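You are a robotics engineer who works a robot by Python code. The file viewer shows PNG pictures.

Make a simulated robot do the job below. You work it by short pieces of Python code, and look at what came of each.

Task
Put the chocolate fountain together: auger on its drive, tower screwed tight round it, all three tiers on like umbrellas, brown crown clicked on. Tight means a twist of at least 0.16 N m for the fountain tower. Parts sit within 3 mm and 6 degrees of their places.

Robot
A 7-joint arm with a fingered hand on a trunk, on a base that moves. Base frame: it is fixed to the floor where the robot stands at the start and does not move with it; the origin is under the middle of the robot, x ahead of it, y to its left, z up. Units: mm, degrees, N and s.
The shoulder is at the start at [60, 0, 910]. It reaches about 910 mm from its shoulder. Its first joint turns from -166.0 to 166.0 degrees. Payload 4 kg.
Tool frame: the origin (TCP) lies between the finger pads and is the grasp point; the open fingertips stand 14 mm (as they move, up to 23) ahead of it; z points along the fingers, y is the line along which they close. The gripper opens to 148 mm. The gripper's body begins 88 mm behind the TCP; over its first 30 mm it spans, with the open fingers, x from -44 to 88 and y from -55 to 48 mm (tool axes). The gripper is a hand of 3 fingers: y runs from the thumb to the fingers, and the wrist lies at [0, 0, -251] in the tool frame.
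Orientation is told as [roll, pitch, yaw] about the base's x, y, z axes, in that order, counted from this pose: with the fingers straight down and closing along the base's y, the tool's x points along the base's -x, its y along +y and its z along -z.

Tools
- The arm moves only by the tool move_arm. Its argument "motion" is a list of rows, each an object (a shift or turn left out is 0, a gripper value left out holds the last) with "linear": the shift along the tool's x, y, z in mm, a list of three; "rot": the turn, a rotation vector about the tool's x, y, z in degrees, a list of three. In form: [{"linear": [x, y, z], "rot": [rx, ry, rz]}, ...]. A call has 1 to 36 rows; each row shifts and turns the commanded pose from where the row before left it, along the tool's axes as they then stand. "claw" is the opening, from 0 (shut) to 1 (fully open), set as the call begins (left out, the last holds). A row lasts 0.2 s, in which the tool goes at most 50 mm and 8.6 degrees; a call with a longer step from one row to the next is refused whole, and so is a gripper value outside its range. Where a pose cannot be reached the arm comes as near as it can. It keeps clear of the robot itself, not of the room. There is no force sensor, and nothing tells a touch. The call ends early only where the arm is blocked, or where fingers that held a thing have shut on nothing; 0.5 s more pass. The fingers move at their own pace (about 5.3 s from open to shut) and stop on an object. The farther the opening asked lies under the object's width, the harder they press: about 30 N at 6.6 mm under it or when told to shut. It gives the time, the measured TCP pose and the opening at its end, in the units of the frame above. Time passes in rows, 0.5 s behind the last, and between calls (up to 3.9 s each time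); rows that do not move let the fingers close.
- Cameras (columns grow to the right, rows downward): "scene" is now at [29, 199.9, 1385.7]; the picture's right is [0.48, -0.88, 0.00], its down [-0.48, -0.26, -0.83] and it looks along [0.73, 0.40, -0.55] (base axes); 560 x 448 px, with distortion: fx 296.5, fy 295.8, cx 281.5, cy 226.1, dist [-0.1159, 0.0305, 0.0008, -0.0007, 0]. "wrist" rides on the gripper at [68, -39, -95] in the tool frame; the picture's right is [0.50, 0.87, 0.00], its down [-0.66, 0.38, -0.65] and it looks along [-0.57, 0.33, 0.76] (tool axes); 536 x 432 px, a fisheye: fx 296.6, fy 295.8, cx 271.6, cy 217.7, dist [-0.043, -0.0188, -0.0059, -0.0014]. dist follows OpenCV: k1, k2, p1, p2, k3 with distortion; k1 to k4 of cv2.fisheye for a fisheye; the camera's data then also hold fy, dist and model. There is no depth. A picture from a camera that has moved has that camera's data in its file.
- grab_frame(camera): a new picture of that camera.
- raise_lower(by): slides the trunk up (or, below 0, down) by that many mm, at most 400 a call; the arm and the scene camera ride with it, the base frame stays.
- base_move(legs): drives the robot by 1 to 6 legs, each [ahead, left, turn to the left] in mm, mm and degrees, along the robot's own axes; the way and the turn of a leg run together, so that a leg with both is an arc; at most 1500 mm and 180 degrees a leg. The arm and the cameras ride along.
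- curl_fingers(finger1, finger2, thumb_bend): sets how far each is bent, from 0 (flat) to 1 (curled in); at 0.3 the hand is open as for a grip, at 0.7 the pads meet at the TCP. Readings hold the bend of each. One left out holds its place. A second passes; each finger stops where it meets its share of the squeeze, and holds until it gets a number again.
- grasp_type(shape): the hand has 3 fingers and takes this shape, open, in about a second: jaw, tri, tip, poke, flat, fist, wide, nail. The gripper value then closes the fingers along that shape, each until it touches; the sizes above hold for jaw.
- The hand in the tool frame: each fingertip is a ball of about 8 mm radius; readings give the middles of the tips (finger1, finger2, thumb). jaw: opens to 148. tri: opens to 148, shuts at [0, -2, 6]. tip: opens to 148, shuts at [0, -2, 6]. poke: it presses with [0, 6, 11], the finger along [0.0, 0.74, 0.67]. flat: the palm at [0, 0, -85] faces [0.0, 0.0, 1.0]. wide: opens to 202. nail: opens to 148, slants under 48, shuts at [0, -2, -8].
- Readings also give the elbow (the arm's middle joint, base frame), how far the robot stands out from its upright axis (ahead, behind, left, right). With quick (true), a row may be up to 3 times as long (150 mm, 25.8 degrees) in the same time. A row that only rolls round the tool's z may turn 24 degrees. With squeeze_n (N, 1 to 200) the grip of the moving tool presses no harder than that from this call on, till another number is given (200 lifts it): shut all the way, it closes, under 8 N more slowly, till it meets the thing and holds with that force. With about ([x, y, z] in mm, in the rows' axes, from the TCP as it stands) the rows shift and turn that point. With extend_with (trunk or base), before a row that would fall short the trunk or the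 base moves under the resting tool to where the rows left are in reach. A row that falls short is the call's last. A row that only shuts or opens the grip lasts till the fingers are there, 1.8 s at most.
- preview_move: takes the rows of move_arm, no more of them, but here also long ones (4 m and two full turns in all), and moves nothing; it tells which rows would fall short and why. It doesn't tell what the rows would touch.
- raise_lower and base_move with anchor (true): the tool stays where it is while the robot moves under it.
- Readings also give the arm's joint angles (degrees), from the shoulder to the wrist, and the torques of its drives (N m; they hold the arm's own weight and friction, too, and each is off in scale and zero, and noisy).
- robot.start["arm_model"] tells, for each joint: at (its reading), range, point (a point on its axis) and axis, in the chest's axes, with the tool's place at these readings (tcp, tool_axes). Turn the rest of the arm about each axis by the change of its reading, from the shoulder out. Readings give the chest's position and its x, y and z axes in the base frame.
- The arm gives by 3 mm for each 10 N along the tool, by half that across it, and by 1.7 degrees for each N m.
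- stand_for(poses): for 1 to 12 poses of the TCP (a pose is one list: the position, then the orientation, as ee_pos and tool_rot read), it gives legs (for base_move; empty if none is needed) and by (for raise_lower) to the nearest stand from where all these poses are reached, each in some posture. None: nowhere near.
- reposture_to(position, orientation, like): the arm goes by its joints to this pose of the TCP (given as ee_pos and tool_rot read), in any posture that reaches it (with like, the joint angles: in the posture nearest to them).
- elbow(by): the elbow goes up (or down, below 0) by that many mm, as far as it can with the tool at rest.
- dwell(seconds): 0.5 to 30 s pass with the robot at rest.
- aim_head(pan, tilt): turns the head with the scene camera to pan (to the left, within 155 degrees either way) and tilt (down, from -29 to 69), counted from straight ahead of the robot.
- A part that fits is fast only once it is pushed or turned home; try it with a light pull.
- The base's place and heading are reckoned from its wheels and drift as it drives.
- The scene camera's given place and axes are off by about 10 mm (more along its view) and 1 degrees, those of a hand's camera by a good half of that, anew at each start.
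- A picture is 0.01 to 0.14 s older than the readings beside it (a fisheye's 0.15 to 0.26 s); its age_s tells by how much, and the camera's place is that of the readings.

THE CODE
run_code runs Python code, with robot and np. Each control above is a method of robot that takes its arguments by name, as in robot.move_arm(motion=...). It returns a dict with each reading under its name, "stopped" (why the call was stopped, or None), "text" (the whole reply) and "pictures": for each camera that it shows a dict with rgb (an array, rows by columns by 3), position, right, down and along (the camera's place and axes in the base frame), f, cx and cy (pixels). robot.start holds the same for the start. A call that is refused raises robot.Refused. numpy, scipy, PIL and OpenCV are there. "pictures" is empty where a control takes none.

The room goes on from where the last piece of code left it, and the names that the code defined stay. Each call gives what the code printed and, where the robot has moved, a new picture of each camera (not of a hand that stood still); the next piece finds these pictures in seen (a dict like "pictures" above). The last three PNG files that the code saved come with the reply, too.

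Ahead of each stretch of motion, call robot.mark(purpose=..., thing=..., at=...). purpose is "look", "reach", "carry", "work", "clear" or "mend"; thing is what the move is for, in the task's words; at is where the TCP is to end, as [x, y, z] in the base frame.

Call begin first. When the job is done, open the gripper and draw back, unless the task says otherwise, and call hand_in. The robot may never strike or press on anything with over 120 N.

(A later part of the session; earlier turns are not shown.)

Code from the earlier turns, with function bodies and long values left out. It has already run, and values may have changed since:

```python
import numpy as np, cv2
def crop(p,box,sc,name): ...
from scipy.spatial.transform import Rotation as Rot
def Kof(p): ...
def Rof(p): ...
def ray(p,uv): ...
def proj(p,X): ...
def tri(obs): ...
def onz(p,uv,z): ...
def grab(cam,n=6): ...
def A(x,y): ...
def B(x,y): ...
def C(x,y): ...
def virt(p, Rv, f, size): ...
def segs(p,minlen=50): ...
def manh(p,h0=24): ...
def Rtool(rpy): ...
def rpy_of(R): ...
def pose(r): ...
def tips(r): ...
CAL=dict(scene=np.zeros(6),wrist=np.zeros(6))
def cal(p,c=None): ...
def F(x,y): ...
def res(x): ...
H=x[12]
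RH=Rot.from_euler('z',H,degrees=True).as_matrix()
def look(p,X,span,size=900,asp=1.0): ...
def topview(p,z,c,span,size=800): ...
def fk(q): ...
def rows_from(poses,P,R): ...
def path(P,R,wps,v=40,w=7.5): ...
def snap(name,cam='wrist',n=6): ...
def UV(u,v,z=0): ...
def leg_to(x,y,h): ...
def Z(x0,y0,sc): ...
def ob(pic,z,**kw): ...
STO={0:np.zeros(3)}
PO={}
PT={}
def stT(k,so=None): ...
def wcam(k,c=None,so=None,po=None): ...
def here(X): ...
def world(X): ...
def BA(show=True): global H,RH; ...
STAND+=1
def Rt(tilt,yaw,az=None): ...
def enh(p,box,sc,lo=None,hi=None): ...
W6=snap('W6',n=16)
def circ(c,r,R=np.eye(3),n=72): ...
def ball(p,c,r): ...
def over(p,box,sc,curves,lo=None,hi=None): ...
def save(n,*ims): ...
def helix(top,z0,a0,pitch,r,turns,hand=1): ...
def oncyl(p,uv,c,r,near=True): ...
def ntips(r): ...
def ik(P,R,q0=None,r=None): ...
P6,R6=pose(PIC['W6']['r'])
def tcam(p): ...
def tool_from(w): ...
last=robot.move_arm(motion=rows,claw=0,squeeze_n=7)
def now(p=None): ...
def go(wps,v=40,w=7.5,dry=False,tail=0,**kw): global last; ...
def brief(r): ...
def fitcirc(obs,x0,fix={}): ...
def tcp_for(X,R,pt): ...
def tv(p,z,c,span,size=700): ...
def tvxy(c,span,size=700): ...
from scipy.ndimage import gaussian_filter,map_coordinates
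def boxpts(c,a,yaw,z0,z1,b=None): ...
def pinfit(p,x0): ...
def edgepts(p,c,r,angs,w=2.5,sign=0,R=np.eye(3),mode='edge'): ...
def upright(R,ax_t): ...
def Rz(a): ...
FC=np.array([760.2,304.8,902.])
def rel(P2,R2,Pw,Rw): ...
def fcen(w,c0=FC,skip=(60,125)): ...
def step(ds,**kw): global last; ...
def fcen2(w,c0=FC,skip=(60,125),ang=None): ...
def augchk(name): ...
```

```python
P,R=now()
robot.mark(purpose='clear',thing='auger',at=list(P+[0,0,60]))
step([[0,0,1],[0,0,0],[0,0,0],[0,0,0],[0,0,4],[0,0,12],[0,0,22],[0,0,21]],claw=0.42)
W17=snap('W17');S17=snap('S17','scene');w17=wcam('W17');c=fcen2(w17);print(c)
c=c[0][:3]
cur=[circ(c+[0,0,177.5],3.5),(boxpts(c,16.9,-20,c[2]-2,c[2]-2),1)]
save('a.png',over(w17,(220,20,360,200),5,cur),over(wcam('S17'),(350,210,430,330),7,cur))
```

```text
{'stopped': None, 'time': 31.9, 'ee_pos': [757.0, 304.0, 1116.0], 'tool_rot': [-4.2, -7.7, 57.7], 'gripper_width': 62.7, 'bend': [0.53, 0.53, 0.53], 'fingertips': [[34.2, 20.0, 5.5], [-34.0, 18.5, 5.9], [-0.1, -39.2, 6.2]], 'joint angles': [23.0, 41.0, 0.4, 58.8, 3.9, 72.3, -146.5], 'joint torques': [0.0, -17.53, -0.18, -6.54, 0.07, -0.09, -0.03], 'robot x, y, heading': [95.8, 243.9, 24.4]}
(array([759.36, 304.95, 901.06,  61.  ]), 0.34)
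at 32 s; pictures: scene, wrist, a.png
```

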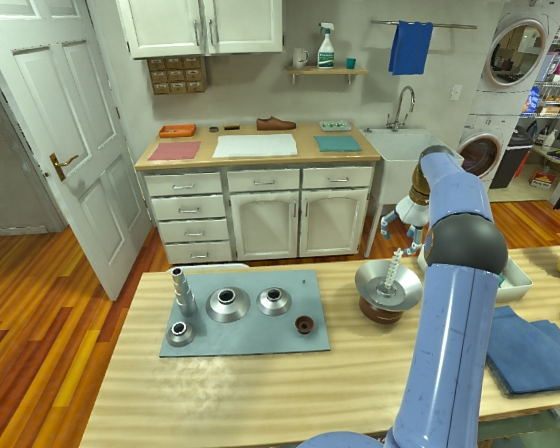

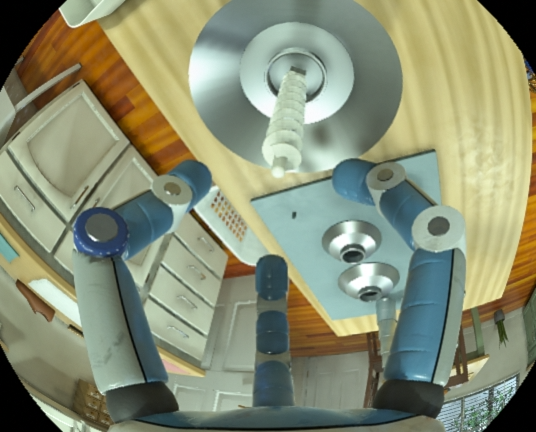

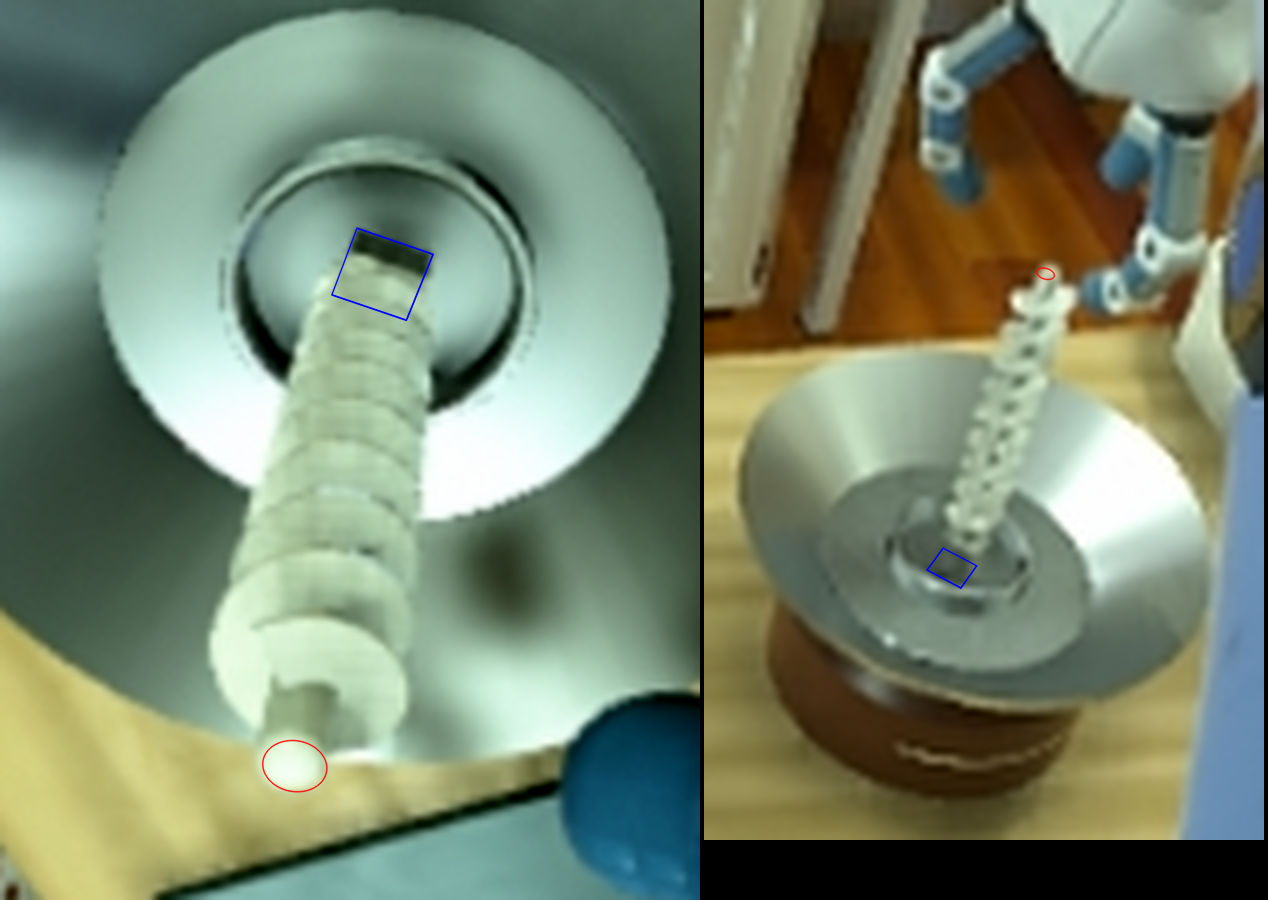

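```python
def side(p,c,z0,z1,hw,sc=4.5):
    a=np.array(c[:2])-p['position'][:2];a/=np.linalg.norm(a);r=np.array([a[1],-a[0],0])
    xs,zs=np.meshgrid(np.arange(-hw,hw,1/sc),np.arange(z1,z0,-1/sc))
    X=np.array([c[0],c[1],0])+xs.reshape(-1,1)*r+zs.reshape(-1,1)*[0,0,1];uv=proj(p,X).astype(np.float32)
    im=cv2.remap(p['rgb'],uv[:,0].reshape(xs.shape),uv[:,1].reshape(xs.shape),cv2.INTER_LANCZOS4).astype(float)
    lo,hi=np.percentile(im,[1,99.5]);im=np.clip((im-lo)/(hi-lo)*255,0,255).astype(np.uint8).copy()
    for z in range(int(np.ceil(z0/10)*10),int(z1),10):
        y=int((z1-z)*sc);cv2.line(im,(0,y),(8,y),(255,0,0));cv2.putText(im,str(z),(10,y+4),0,.35,(255,0,0))
    for x in range(-hw+hw%10,hw,10): cv2.line(im,(int((x+hw)*sc),0),(int((x+hw)*sc),10),(255,0,0))
    return im
TW=PT['towt'];print(TW,PT['matfr'],PT['large'],PT['mid'],PT['small'])
save('a.png',*[side(wcam(k),TW,790,1040,45) for k in('W3','W5','W1','S4')])
for k in('W3','W5','W1','S4'):
    d=wcam(k)['position']-TW;print(k,np.hypot(*d[:2]),wcam(k)['position'][2])
```

```text
[ 518.99  895.23 1013.51] [544.94 429.58 827.25] [589.23 787.94 872.26] [653.96 647.28 867.35] [434.22 868.71 861.39]
W3 556.2404139099564 1249.0190357427955
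W5 525.6615414368537 1248.6230289769107
W1 956.0654750481243 1248.6543087130742
S4 671.940531629352 1383.318916185961
at 32 s; pictures: a.png
```

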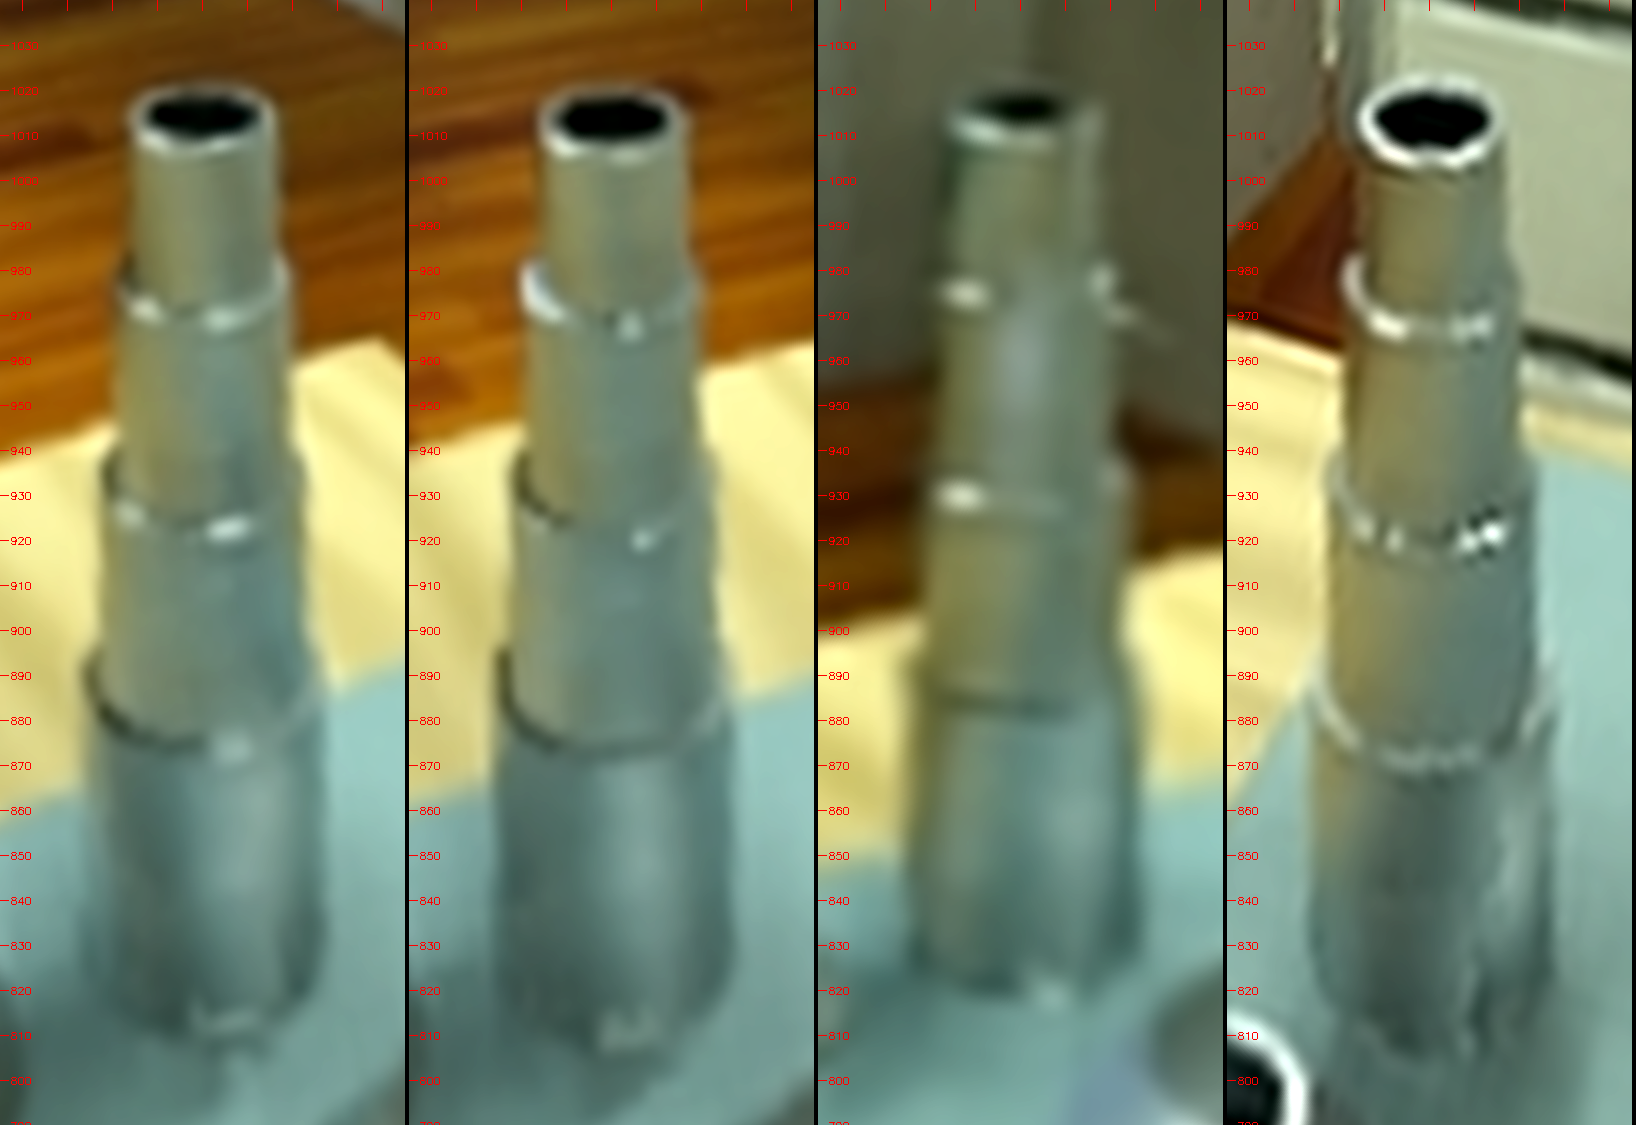

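```python
def ruv(): return world(np.r_[last['robot x, y, heading'][:2],0])@RH
def drive(v,u=188,**kw):
    global last,STAND
    b=here(UV(u,v));h=last['robot x, y, heading'][2];hw=H-STO[STAND][2]
    lg=leg_to(b[0],b[1],h if abs(h-hw)<1.5 else hw);print('from',ruv(),'leg',lg)
    last=robot.base_move(legs=[lg],**kw);STO[STAND+1]=STO[STAND].copy();STAND+=1;brief(last);print('at',ruv())
    for l in last['text'].split('\n'):
        if l.split(':')[0] not in last and not l.startswith('joints allow'): print('>>',l)
tg=here(TW)+[0,0,45]
robot.mark(purpose='reach',thing='tower',at=list(tg))
drive(440)
W18=snap('W18');S18=snap('S18','scene')
print(ik(tg,Rtool([0,0,95])))
go([(tg,Rtool([0,0,95]))])
W19=snap('W19');S19=snap('S19','scene')
crop(W18,(0,0,536,432),2.5,'a.png');crop(W19,(0,0,536,432),2.5,'b.png')
```

```text
from [189.83 180.9    0.  ] leg [-3.549353216049485, 259.08602337062035, 0.0]
{'stopped': None, 'time': 34.0, 'ee_pos': [644.9, 539.7, 1116.0], 'tool_rot': [-4.3, -7.7, 57.9], 'gripper_width': 62.7, 'bend': [0.53, 0.53, 0.53], 'fingertips': [[34.2, 20.0, 5.5], [-34.0, 18.5, 5.9], [-0.1, -39.2, 6.2]], 'joint angles': [23.0, 41.0, 0.4, 58.8, 3.9, 72.3, -146.5], 'joint torques': [0.11, -18.01, 0.13, -6.42, 0.14, -0.06, 0.0], 'robot x, y, heading': [-16.3, 474.3, 24.7]}
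at [184.62 437.07   0.  ]
(array([ -14.2,   54.4,    1.2,   43.8,   -1. ,   81.9, -145.2]), 0.0)
{'stopped': None, 'time': 36.7, 'ee_pos': [517.4, 897.8, 1057.2], 'tool_rot': [0.0, 0.2, 95.0], 'gripper_width': 62.8, 'bend': [0.53, 0.53, 0.53], 'fingertips': [[34.2, 20.0, 5.5], [-34.0, 18.5, 5.9], [-0.1, -39.2, 6.2]], 'joint angles': [-10.9, 55.2, 10.6, 43.0, -8.8, 82.6, -142.0], 'joint torques': [0.18, -20.56, 0.65, -5.67, 0.02, -0.07, 0.05], 'robot x, y, heading': [-16.1, 474.0, 24.7]}
now [ 515.27  897.83 1059.58] [ 0.04  0.24 94.95] err [-1.78  1.81  1.07]
at 37 s; pictures: scene, wrist, a.png, b.png
```

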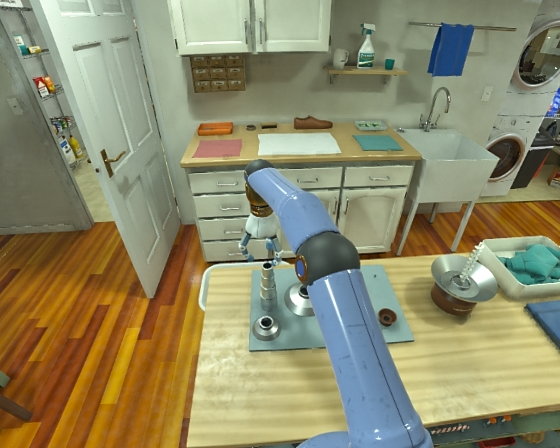

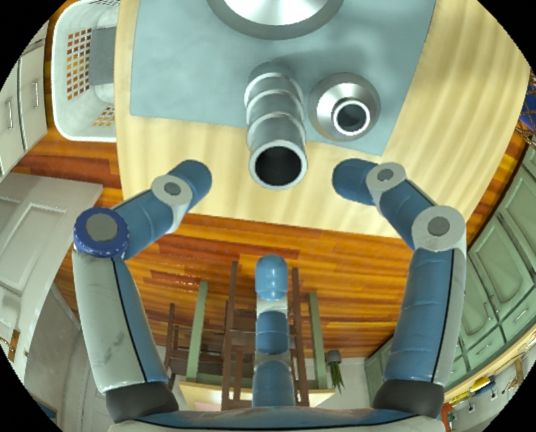

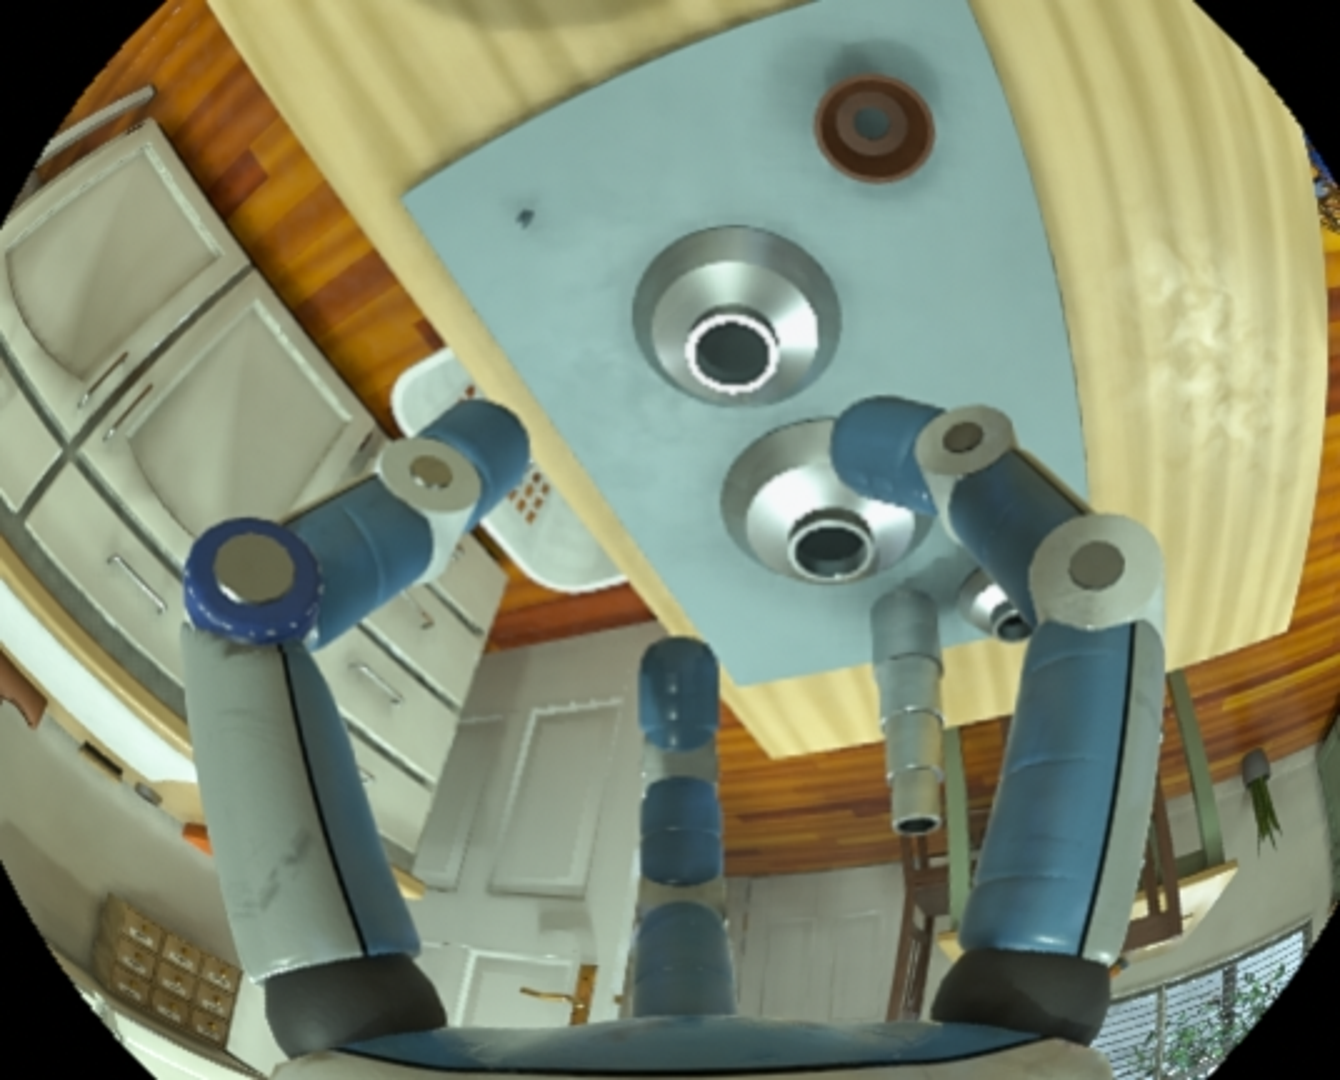

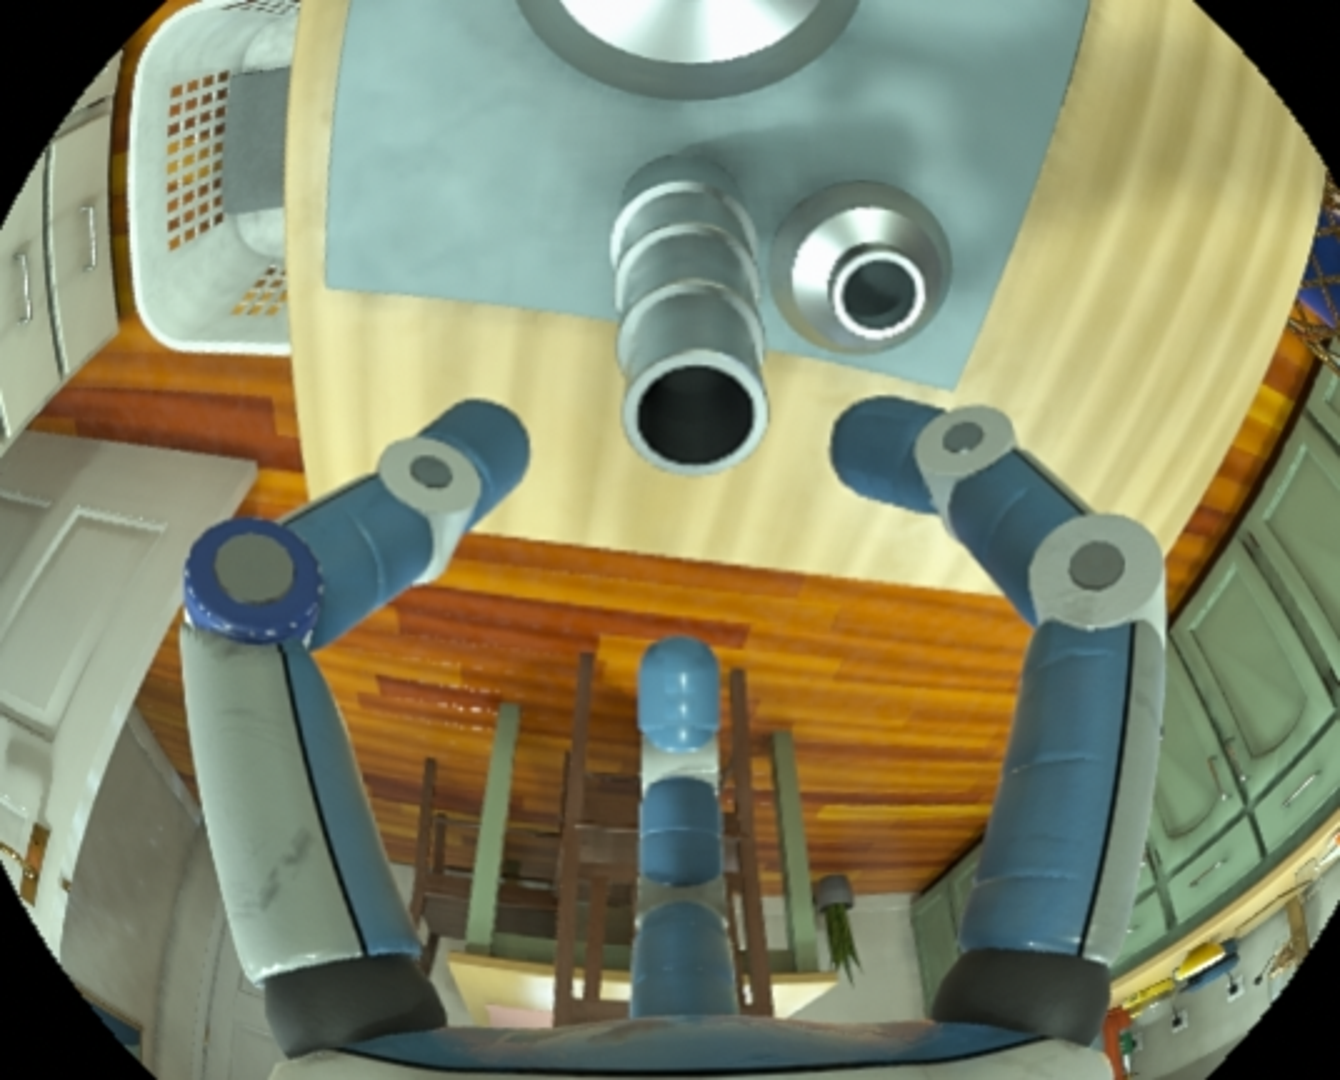

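```python
ob('W18',F,matbr=(401,199),crown=(872,123),mid=(733,353),large=(831,550),towt=(916,825),matbl=(737,686),tabbl=(771,759),tabfl=(1288,631))
ob('W19',F,matbl=(325,288),matfl=(955,391),small=(879,294),towt=(695,415))
BA(['towt','small','large','mid','matbl','pin'])
w19=wcam('W19');TW=PT['towt']
a=fitcirc([(w19,edgepts(w19,TW,13.5,range(0,360,8),2,1))],[*TW,13.5],{2:TW[2]});print('bore',a)
b=fitcirc([(w19,edgepts(w19,a[0][:3],16.4,range(40,210,6),1.5))],[*TW,16.4],{2:TW[2]});print('outer',b)
TW=a[0][:3]
TM=[(0,13.5),(0,16.4),(34.5,19.8),(78.5,23),(123.5,26.5),(186.5,26.5)]
def tower(top,R=np.eye(3)): return [circ(top-R[:,2]*d,r,R) for d,r in TM]
save('a.png',over(w19,(230,50,330,200),7,tower(TW)),enh(W19,(230,50,330,200),7),over(wcam('W18'),(335,225,395,345),8,tower(TW)))
```

```text
scene [-1.14 -0.93 -0.36 -8.58  0.69 -5.98] [0.06 0.09 0.07 0.95 0.76 0.91]
wrist [ -0.27   0.54   0.14  -2.29  -3.69 -10.06] [0.03 0.06 0.07 0.39 0.37 0.78]
H 24.85 {0: array([0., 0., 0.]), 1: array([ 1.34, -0.74,  0.01]), 2: array([ 0.41,  0.72, -0.07]), 3: array([ 1.12,  2.59, -0.16])}
pin [759.1  305.56 918.4 ] [817.23 -41.67 918.4 ] [1.12 1.08 1.06] S0:0.4 W0:0.4 S1:0.4 W1:0.8 S5:0.1 W10:0.2
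towt [ 516.37  896.53 1013.74] [ 845.27  596.6  1013.74] [1.38 1.47 0.88] S0:0.2 W0:0.2 W1:0.4 W3:0.1 S3:0.1 W5:0.6 S5:0.1 W18:0.3 W19:0.2
small [431.8  869.94 861.12] [757.36 608.   861.12] [1.38 1.41 1.08] S0:0.2 W0:0.4 W1:0.4 W3:0.1 S3:0.2 S5:0.5 W19:0.1
mid [652.43 648.55 867.17] [864.54 314.39 867.17] [1.15 1.31 1.1 ] W3:0.6 S3:0.2 S0:0.2 S5:0.3 W6:0.2 W18:0.0
large [587.69 789.62 871.23] [865.07 469.61 871.23] [1.36 1.67 1.31] W3:0.3 S3:0.1 S0:0.5 W5:0.3 S5:0.2 W18:0.5
matbl [ 647.9  1021.22  827.27] [1017.02  654.48  827.27] [1.78 2.05 1.09] W3:0.2 W1:0.8 W5:0.6 W6:0.2 W10:0.6 W18:0.6 W19:0.6
bore (array([ 515.74,  897.01, 1013.74,   13.19]), 0.17)
outer (array([ 515.54,  897.54, 1013.74,   15.73]), 0.55)
at 37 s; pictures: a.png
```

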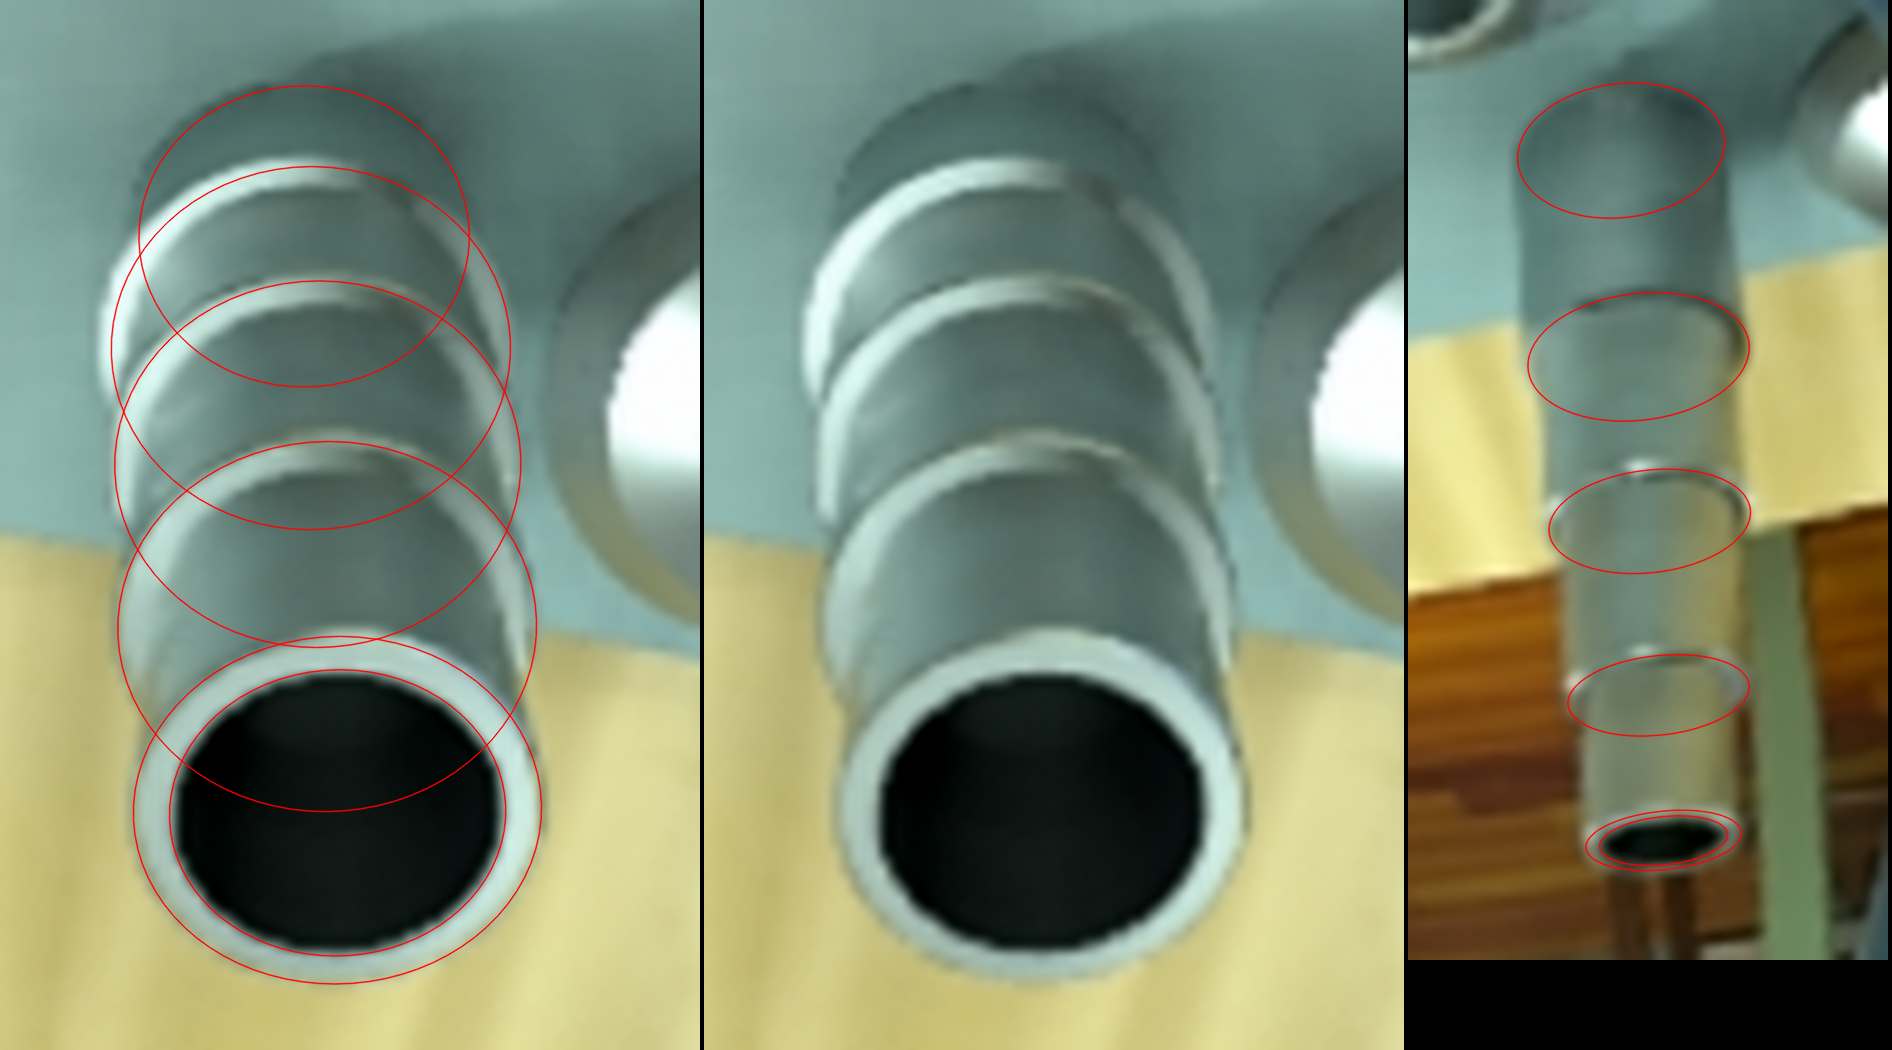

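```python
c6=cal(W6,CAL['wrist']+np.r_[0,0,0,PO['W6'][3:]]);TCp=R6.T@(c6['position']-P6)
TCR=Rot.from_rotvec(np.radians([-37.02,-21.33,57.35])).as_matrix()@Rot.from_rotvec(np.radians(CAL['wrist'][:3])).as_matrix();print(TCp)
TM=[(0,13.3),(0,16.5),(35,20),(79,23.5),(124,27),(186.5,27)]
Pw,Rw=tool_from(w19);R2=Rtool([0,0,95])
wp=[rel(TW+[0,0,15],R2,Pw,Rw),rel(TW+[0,0,-59],R2,Pw,Rw)]
robot.mark(purpose='reach',thing='tower',at=list(wp[-1][0]))
go(wp,v=22,claw=.36)
W20=snap('W20');w20=wcam('W20');Pw,Rw=tool_from(w20);print(Pw-TW)
save('a.png',over(w20,(170,60,380,380),3.5,tower(TW)))
```

```text
[ 75.06 -44.77 -97.82]
{'stopped': None, 'time': 38.4, 'ee_pos': [513.5, 894.2, 951.1], 'tool_rot': [0.3, -0.3, 95.3], 'gripper_width': 51.5, 'bend': [0.56, 0.56, 0.56], 'fingertips': [[30.5, 17.4, 5.8], [-29.6, 18.1, 5.9], [-0.3, -34.4, 6.1]], 'joint angles': [-10.7, 58.6, 8.3, 55.3, -7.3, 66.7, -142.6], 'joint torques': [0.08, -20.98, 0.26, -5.64, -0.02, -0.07, 0.02], 'robot x, y, heading': [-16.1, 474.0, 24.7]}
now [512.97 894.06 953.33] [ 0.38 -0.34 95.43] err [ 0.49 -0.44 -1.99]
[ -0.52  -0.12 -60.41]
at 38 s; pictures: scene, wrist, a.png
```

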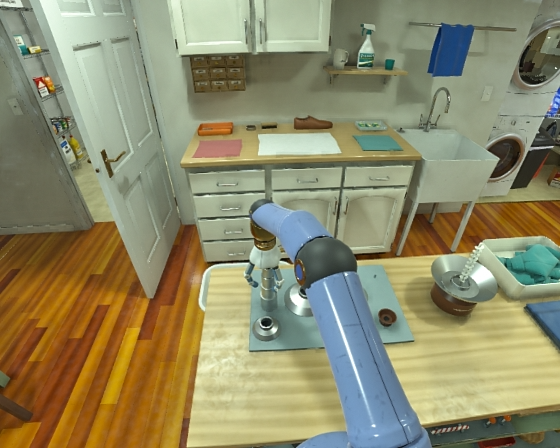

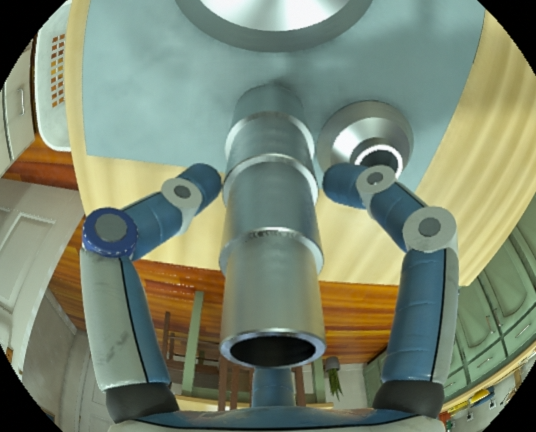

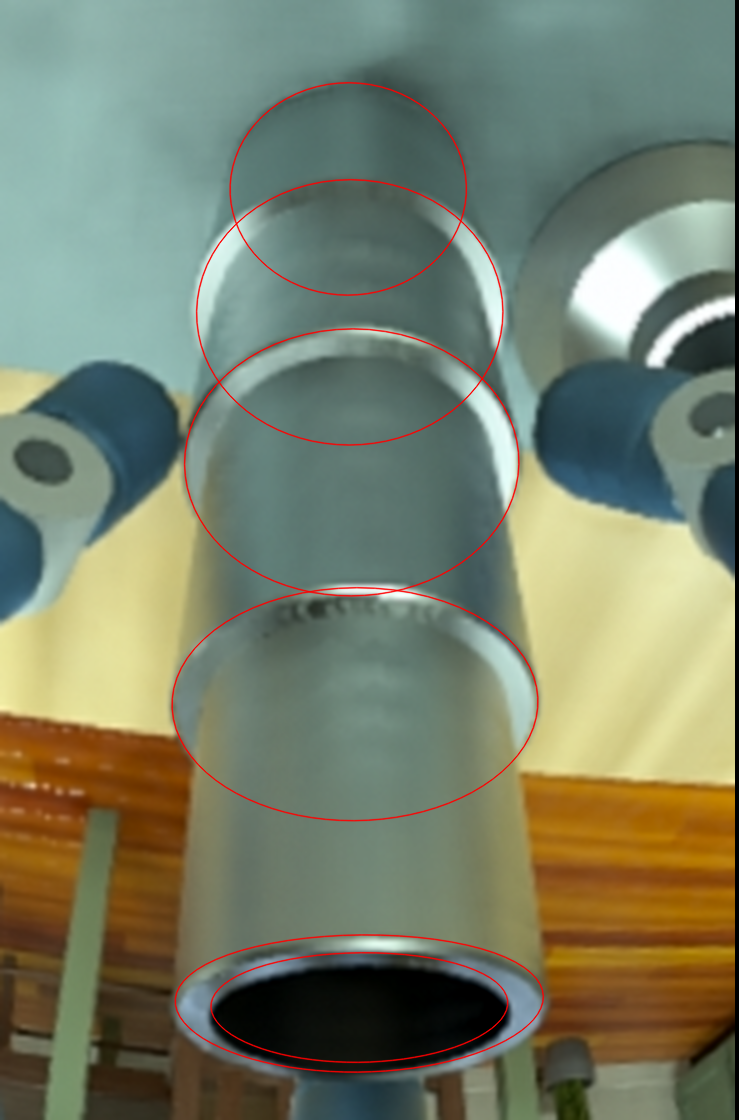

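```python
step([[0,0,0]]*3,claw=0,squeeze_n=15)
W21=snap('W21')
save('a.png',over(wcam('W21'),(170,60,380,380),3,tower(TW)))
if 34<last['gripper_width']<42:
    P,R=now();tg=here(UV(810,520,1190))
    robot.mark(purpose='carry',thing='tower',at=list(tg))
    go([(P+[0,0,25],R),(P+[0,0,70],R),(tg,R)],v=25)
    W22=snap('W22')
    save('b.png',over(tcam(W22),(170,60,380,380),3,[(c-Pw)@Rw for c in tower(TW)]))
```

```text
{'stopped': None, 'time': 41.4, 'ee_pos': [513.1, 894.6, 951.1], 'tool_rot': [0.4, -0.3, 95.5], 'gripper_width': 36.5, 'bend': [0.6, 0.64, 0.59], 'fingertips': [[22.6, 12.1, 5.3], [-16.4, 10.2, 5.2], [0.4, -26.4, 5.7]], 'joint angles': [-10.8, 58.5, 8.3, 55.4, -7.3, 66.7, -142.5], 'joint torques': [0.72, -22.86, 0.68, -6.49, -0.02, -0.07, 0.01], 'robot x, y, heading': [-16.1, 474.0, 24.7]}
{'stopped': None, 'time': 44.5, 'ee_pos': [514.5, 809.4, 1190.5], 'tool_rot': [0.4, -0.4, 95.5], 'gripper_width': 36.2, 'bend': [0.6, 0.64, 0.59], 'fingertips': [[22.6, 12.1, 5.3], [-16.4, 10.2, 5.2], [0.4, -26.4, 5.7]], 'joint angles': [-3.3, 41.0, 10.5, 45.5, -6.4, 94.0, -149.8], 'joint torques': [-0.22, -19.4, 0.05, -6.99, -0.09, 0.05, 0.04], 'robot x, y, heading': [-16.1, 474.0, 24.7]}
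now [ 515.25  809.17 1192.68] [ 0.3  -0.18 95.48] err [ 0.71 -0.21  2.68]
at 44 s; pictures: scene, wrist, a.png, b.png
```

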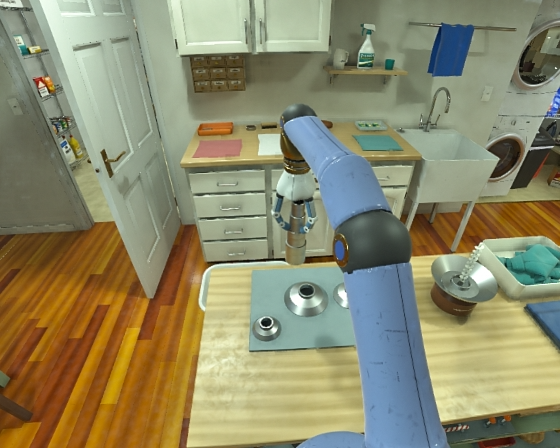

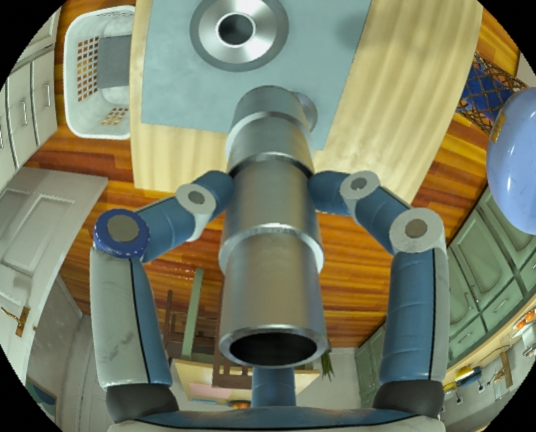

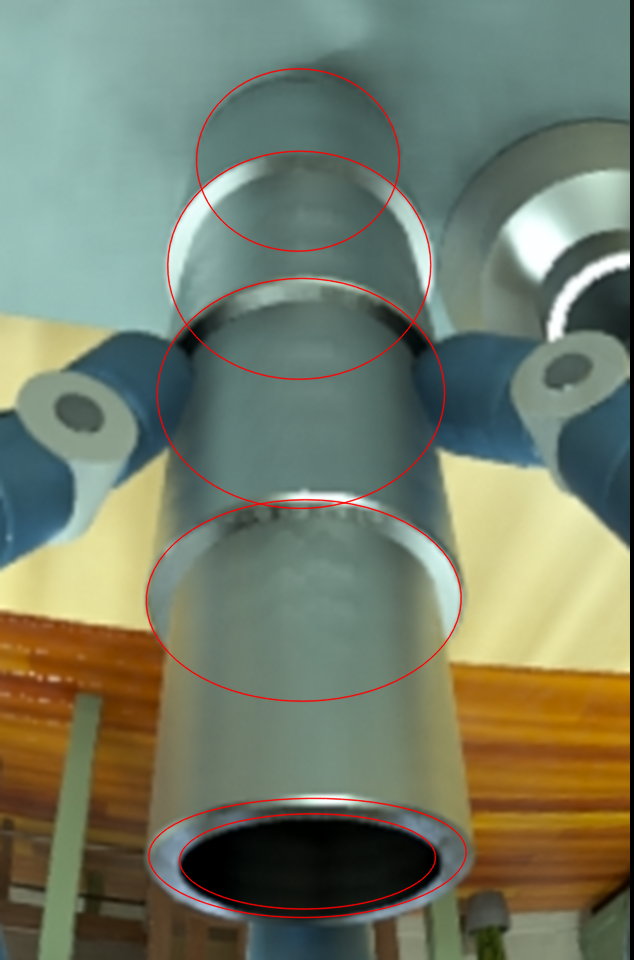

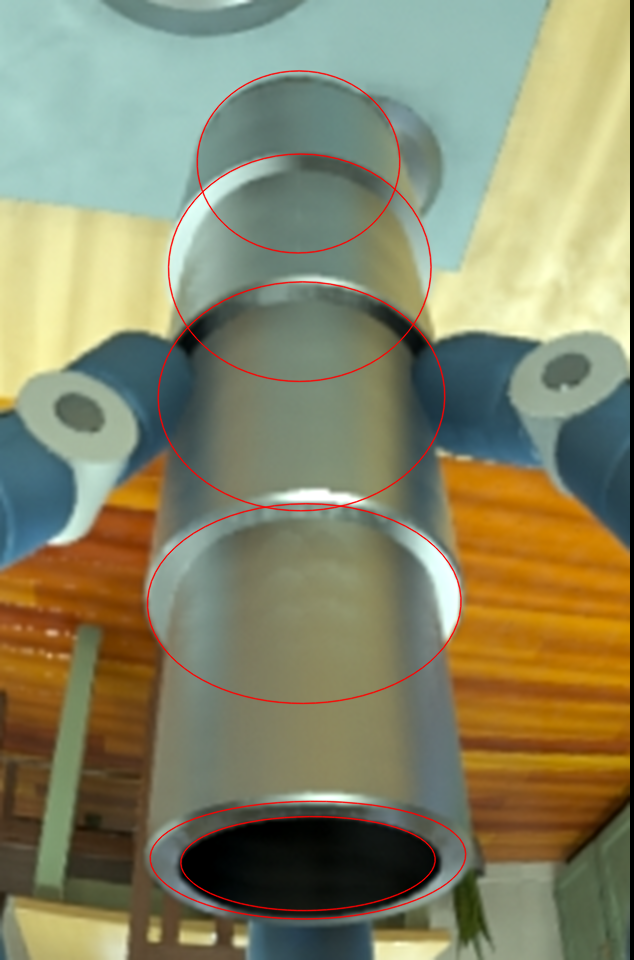

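```python
t20=tcam(W20);top0=(TW-Pw)@Rw;bot0=(TW-[0,0,186.5]-Pw)@Rw;print(top0,bot0)
def fitc(p,c,r,angs,fix,w=2,sign=0,mode='edge'):
    x=np.r_[c[:3],r]
    for i in range(3): x,e=fitcirc([(p,edgepts(p,x[:3],x[3],angs,w if i==0 else w*.7,sign,mode=mode))],x,fix)
    return x,e
def towpose(W,t0=top0,b0=bot0,rb=27):
    t=tcam(W);a=fitc(t,t0,13.3,range(0,360,8),{3:13.3},2,1);z=a[0][2]+186.5
    b=fitc(t,np.r_[b0[:2],z],rb,range(-90,31,4),{2:z,3:rb},2.5);b2=fitc(t,b[0],rb,range(-100,41,4),{2:z},1.5);return a,b,b2
print(towpose(W20));print(towpose(W21));print(towpose(W22))
robot.mark(purpose='carry',thing='tower',at=list(here(FC)+[0,0,315]))
drive(20,189)
W23=snap('W23');S23=snap('S23','scene');a,b,b2=towpose(W23);print(a,b,b2)
def axR(top,bot):
    z=(top-bot)/np.linalg.norm(top-bot);x=np.cross([0,1.,0],z);x/=np.linalg.norm(x);return np.array([x,np.cross(z,x),z]).T
tt,tb=a[0][:3],b[0][:3]
save('a.png',over(tcam(W23),(190,60,360,380),4,tower(tt,axR(tt,tb))),enh(S23,(260,170,360,330),8))
```

```text
[ -0.42  -0.13 -60.41] [  0.67  -1.36 126.08]
((array([ -0.2 ,  -0.23, -61.73,  13.3 ]), 0.24), (array([  0.57,  -1.94, 124.77,  27.  ]), 0.8), (array([ -1.18,  -0.62, 124.77,  28.83]), 0.33))
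((array([  2.12,  -1.33, -62.26,  13.3 ]), 0.3), (array([  0.31,  -1.01, 124.24,  27.  ]), 0.59), (array([ -1.01,  -0.38, 124.24,  28.15]), 0.29))
((array([  2.31,  -1.54, -62.25,  13.3 ]), 0.26), (array([  0.11,  -0.92, 124.25,  27.  ]), 0.42), (array([ -0.81,  -0.48, 124.25,  27.87]), 0.21))
from [187.33 440.41   0.  ] leg [3.940710885689432, -420.39436350620946, 0.0]
{'stopped': None, 'time': 47.5, 'ee_pos': [693.1, 440.7, 1190.6], 'tool_rot': [0.4, -0.3, 95.6], 'gripper_width': 36.2, 'bend': [0.61, 0.64, 0.59], 'fingertips': [[22.6, 12.1, 5.3], [-16.4, 10.2, 5.2], [0.4, -26.4, 5.7]], 'joint angles': [-3.4, 41.1, 10.5, 45.5, -6.5, 94.0, -149.7], 'joint torques': [0.24, -19.65, 0.34, -6.63, 0.01, -0.04, 0.04], 'robot x, y, heading': [162.7, 106.0, 25.0]}
at [193.79  31.32   0.  ]
(array([  2.65,  -2.25, -62.34,  13.3 ]), 0.29) (array([ -0.  ,  -1.13, 124.16,  27.  ]), 0.44) (array([ -0.94,  -0.45, 124.16,  27.95]), 0.22)
at 47 s; pictures: scene, wrist, a.png
```

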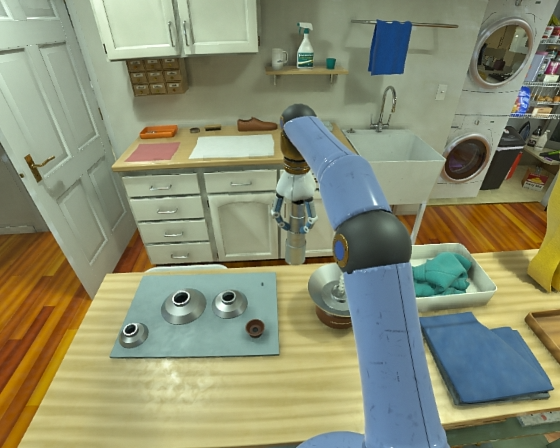

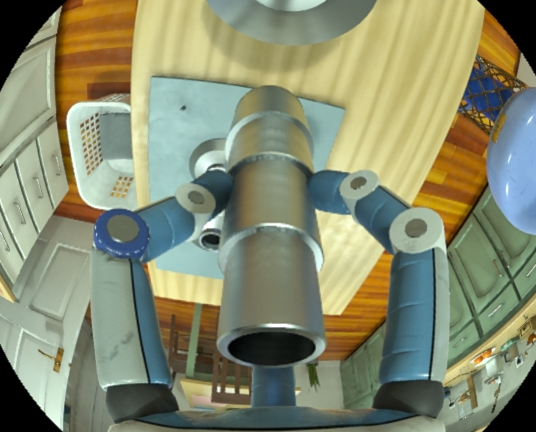

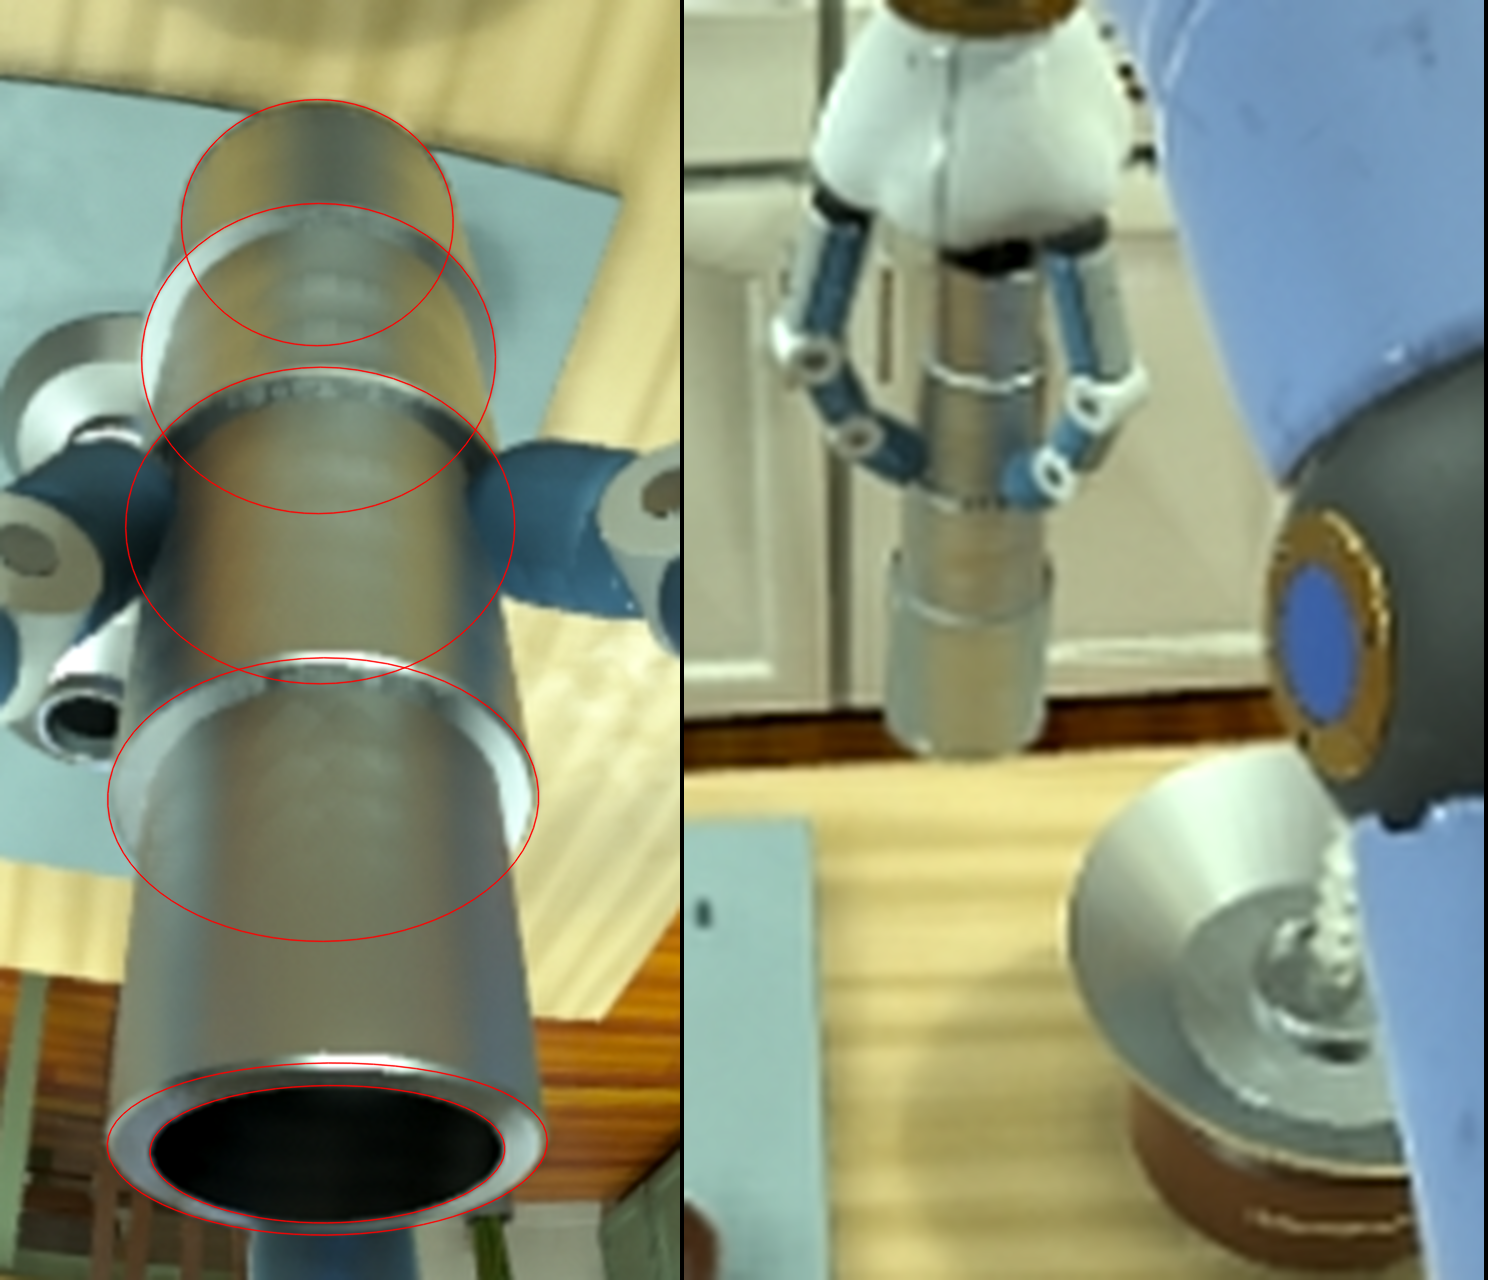

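```python
def line_edge(w,A_,B_,ts,wd=6):
    g=w['rgb'].astype(float);g=g[:,:,0]-g[:,:,2];d=(B_-A_)/np.linalg.norm(B_-A_);n=np.array([-d[1],d[0],0]);rs=np.arange(-wd,wd,.2);out=[]
    for t in ts:
        X=A_+d*t+np.outer(rs,n);uv=proj(w,X)
        if uv.min()<2 or uv[:,0].max()>g.shape[1]-3 or uv[:,1].max()>g.shape[0]-3: continue
        v=gaussian_filter(map_coordinates(g,uv.T[::-1],order=1),3,mode='nearest');dv=np.abs(np.gradient(v));i=dv.argmax()
        if abs(v[0]-v[-1])>40 and 2<i<len(rs)-3: out.append(X[i])
    return np.array(out)
crop(W23,(140,60,360,330),4,'a.png');crop(S23,(100,260,300,370),7,'b.png')
print({n:(proj(wcam('W23'),PT[n])-[140,60]+.5)*4 for n in('matbr','matfr','matbl','tabbl')})
```

```text
{'matbr': array([49.75, 60.73]), 'matfr': array([827.53, 190.53]), 'matbl': array([ 69.21, 830.8 ]), 'tabbl': array([ 60.13, 939.52])}
at 47 s; pictures: a.png, b.png
```

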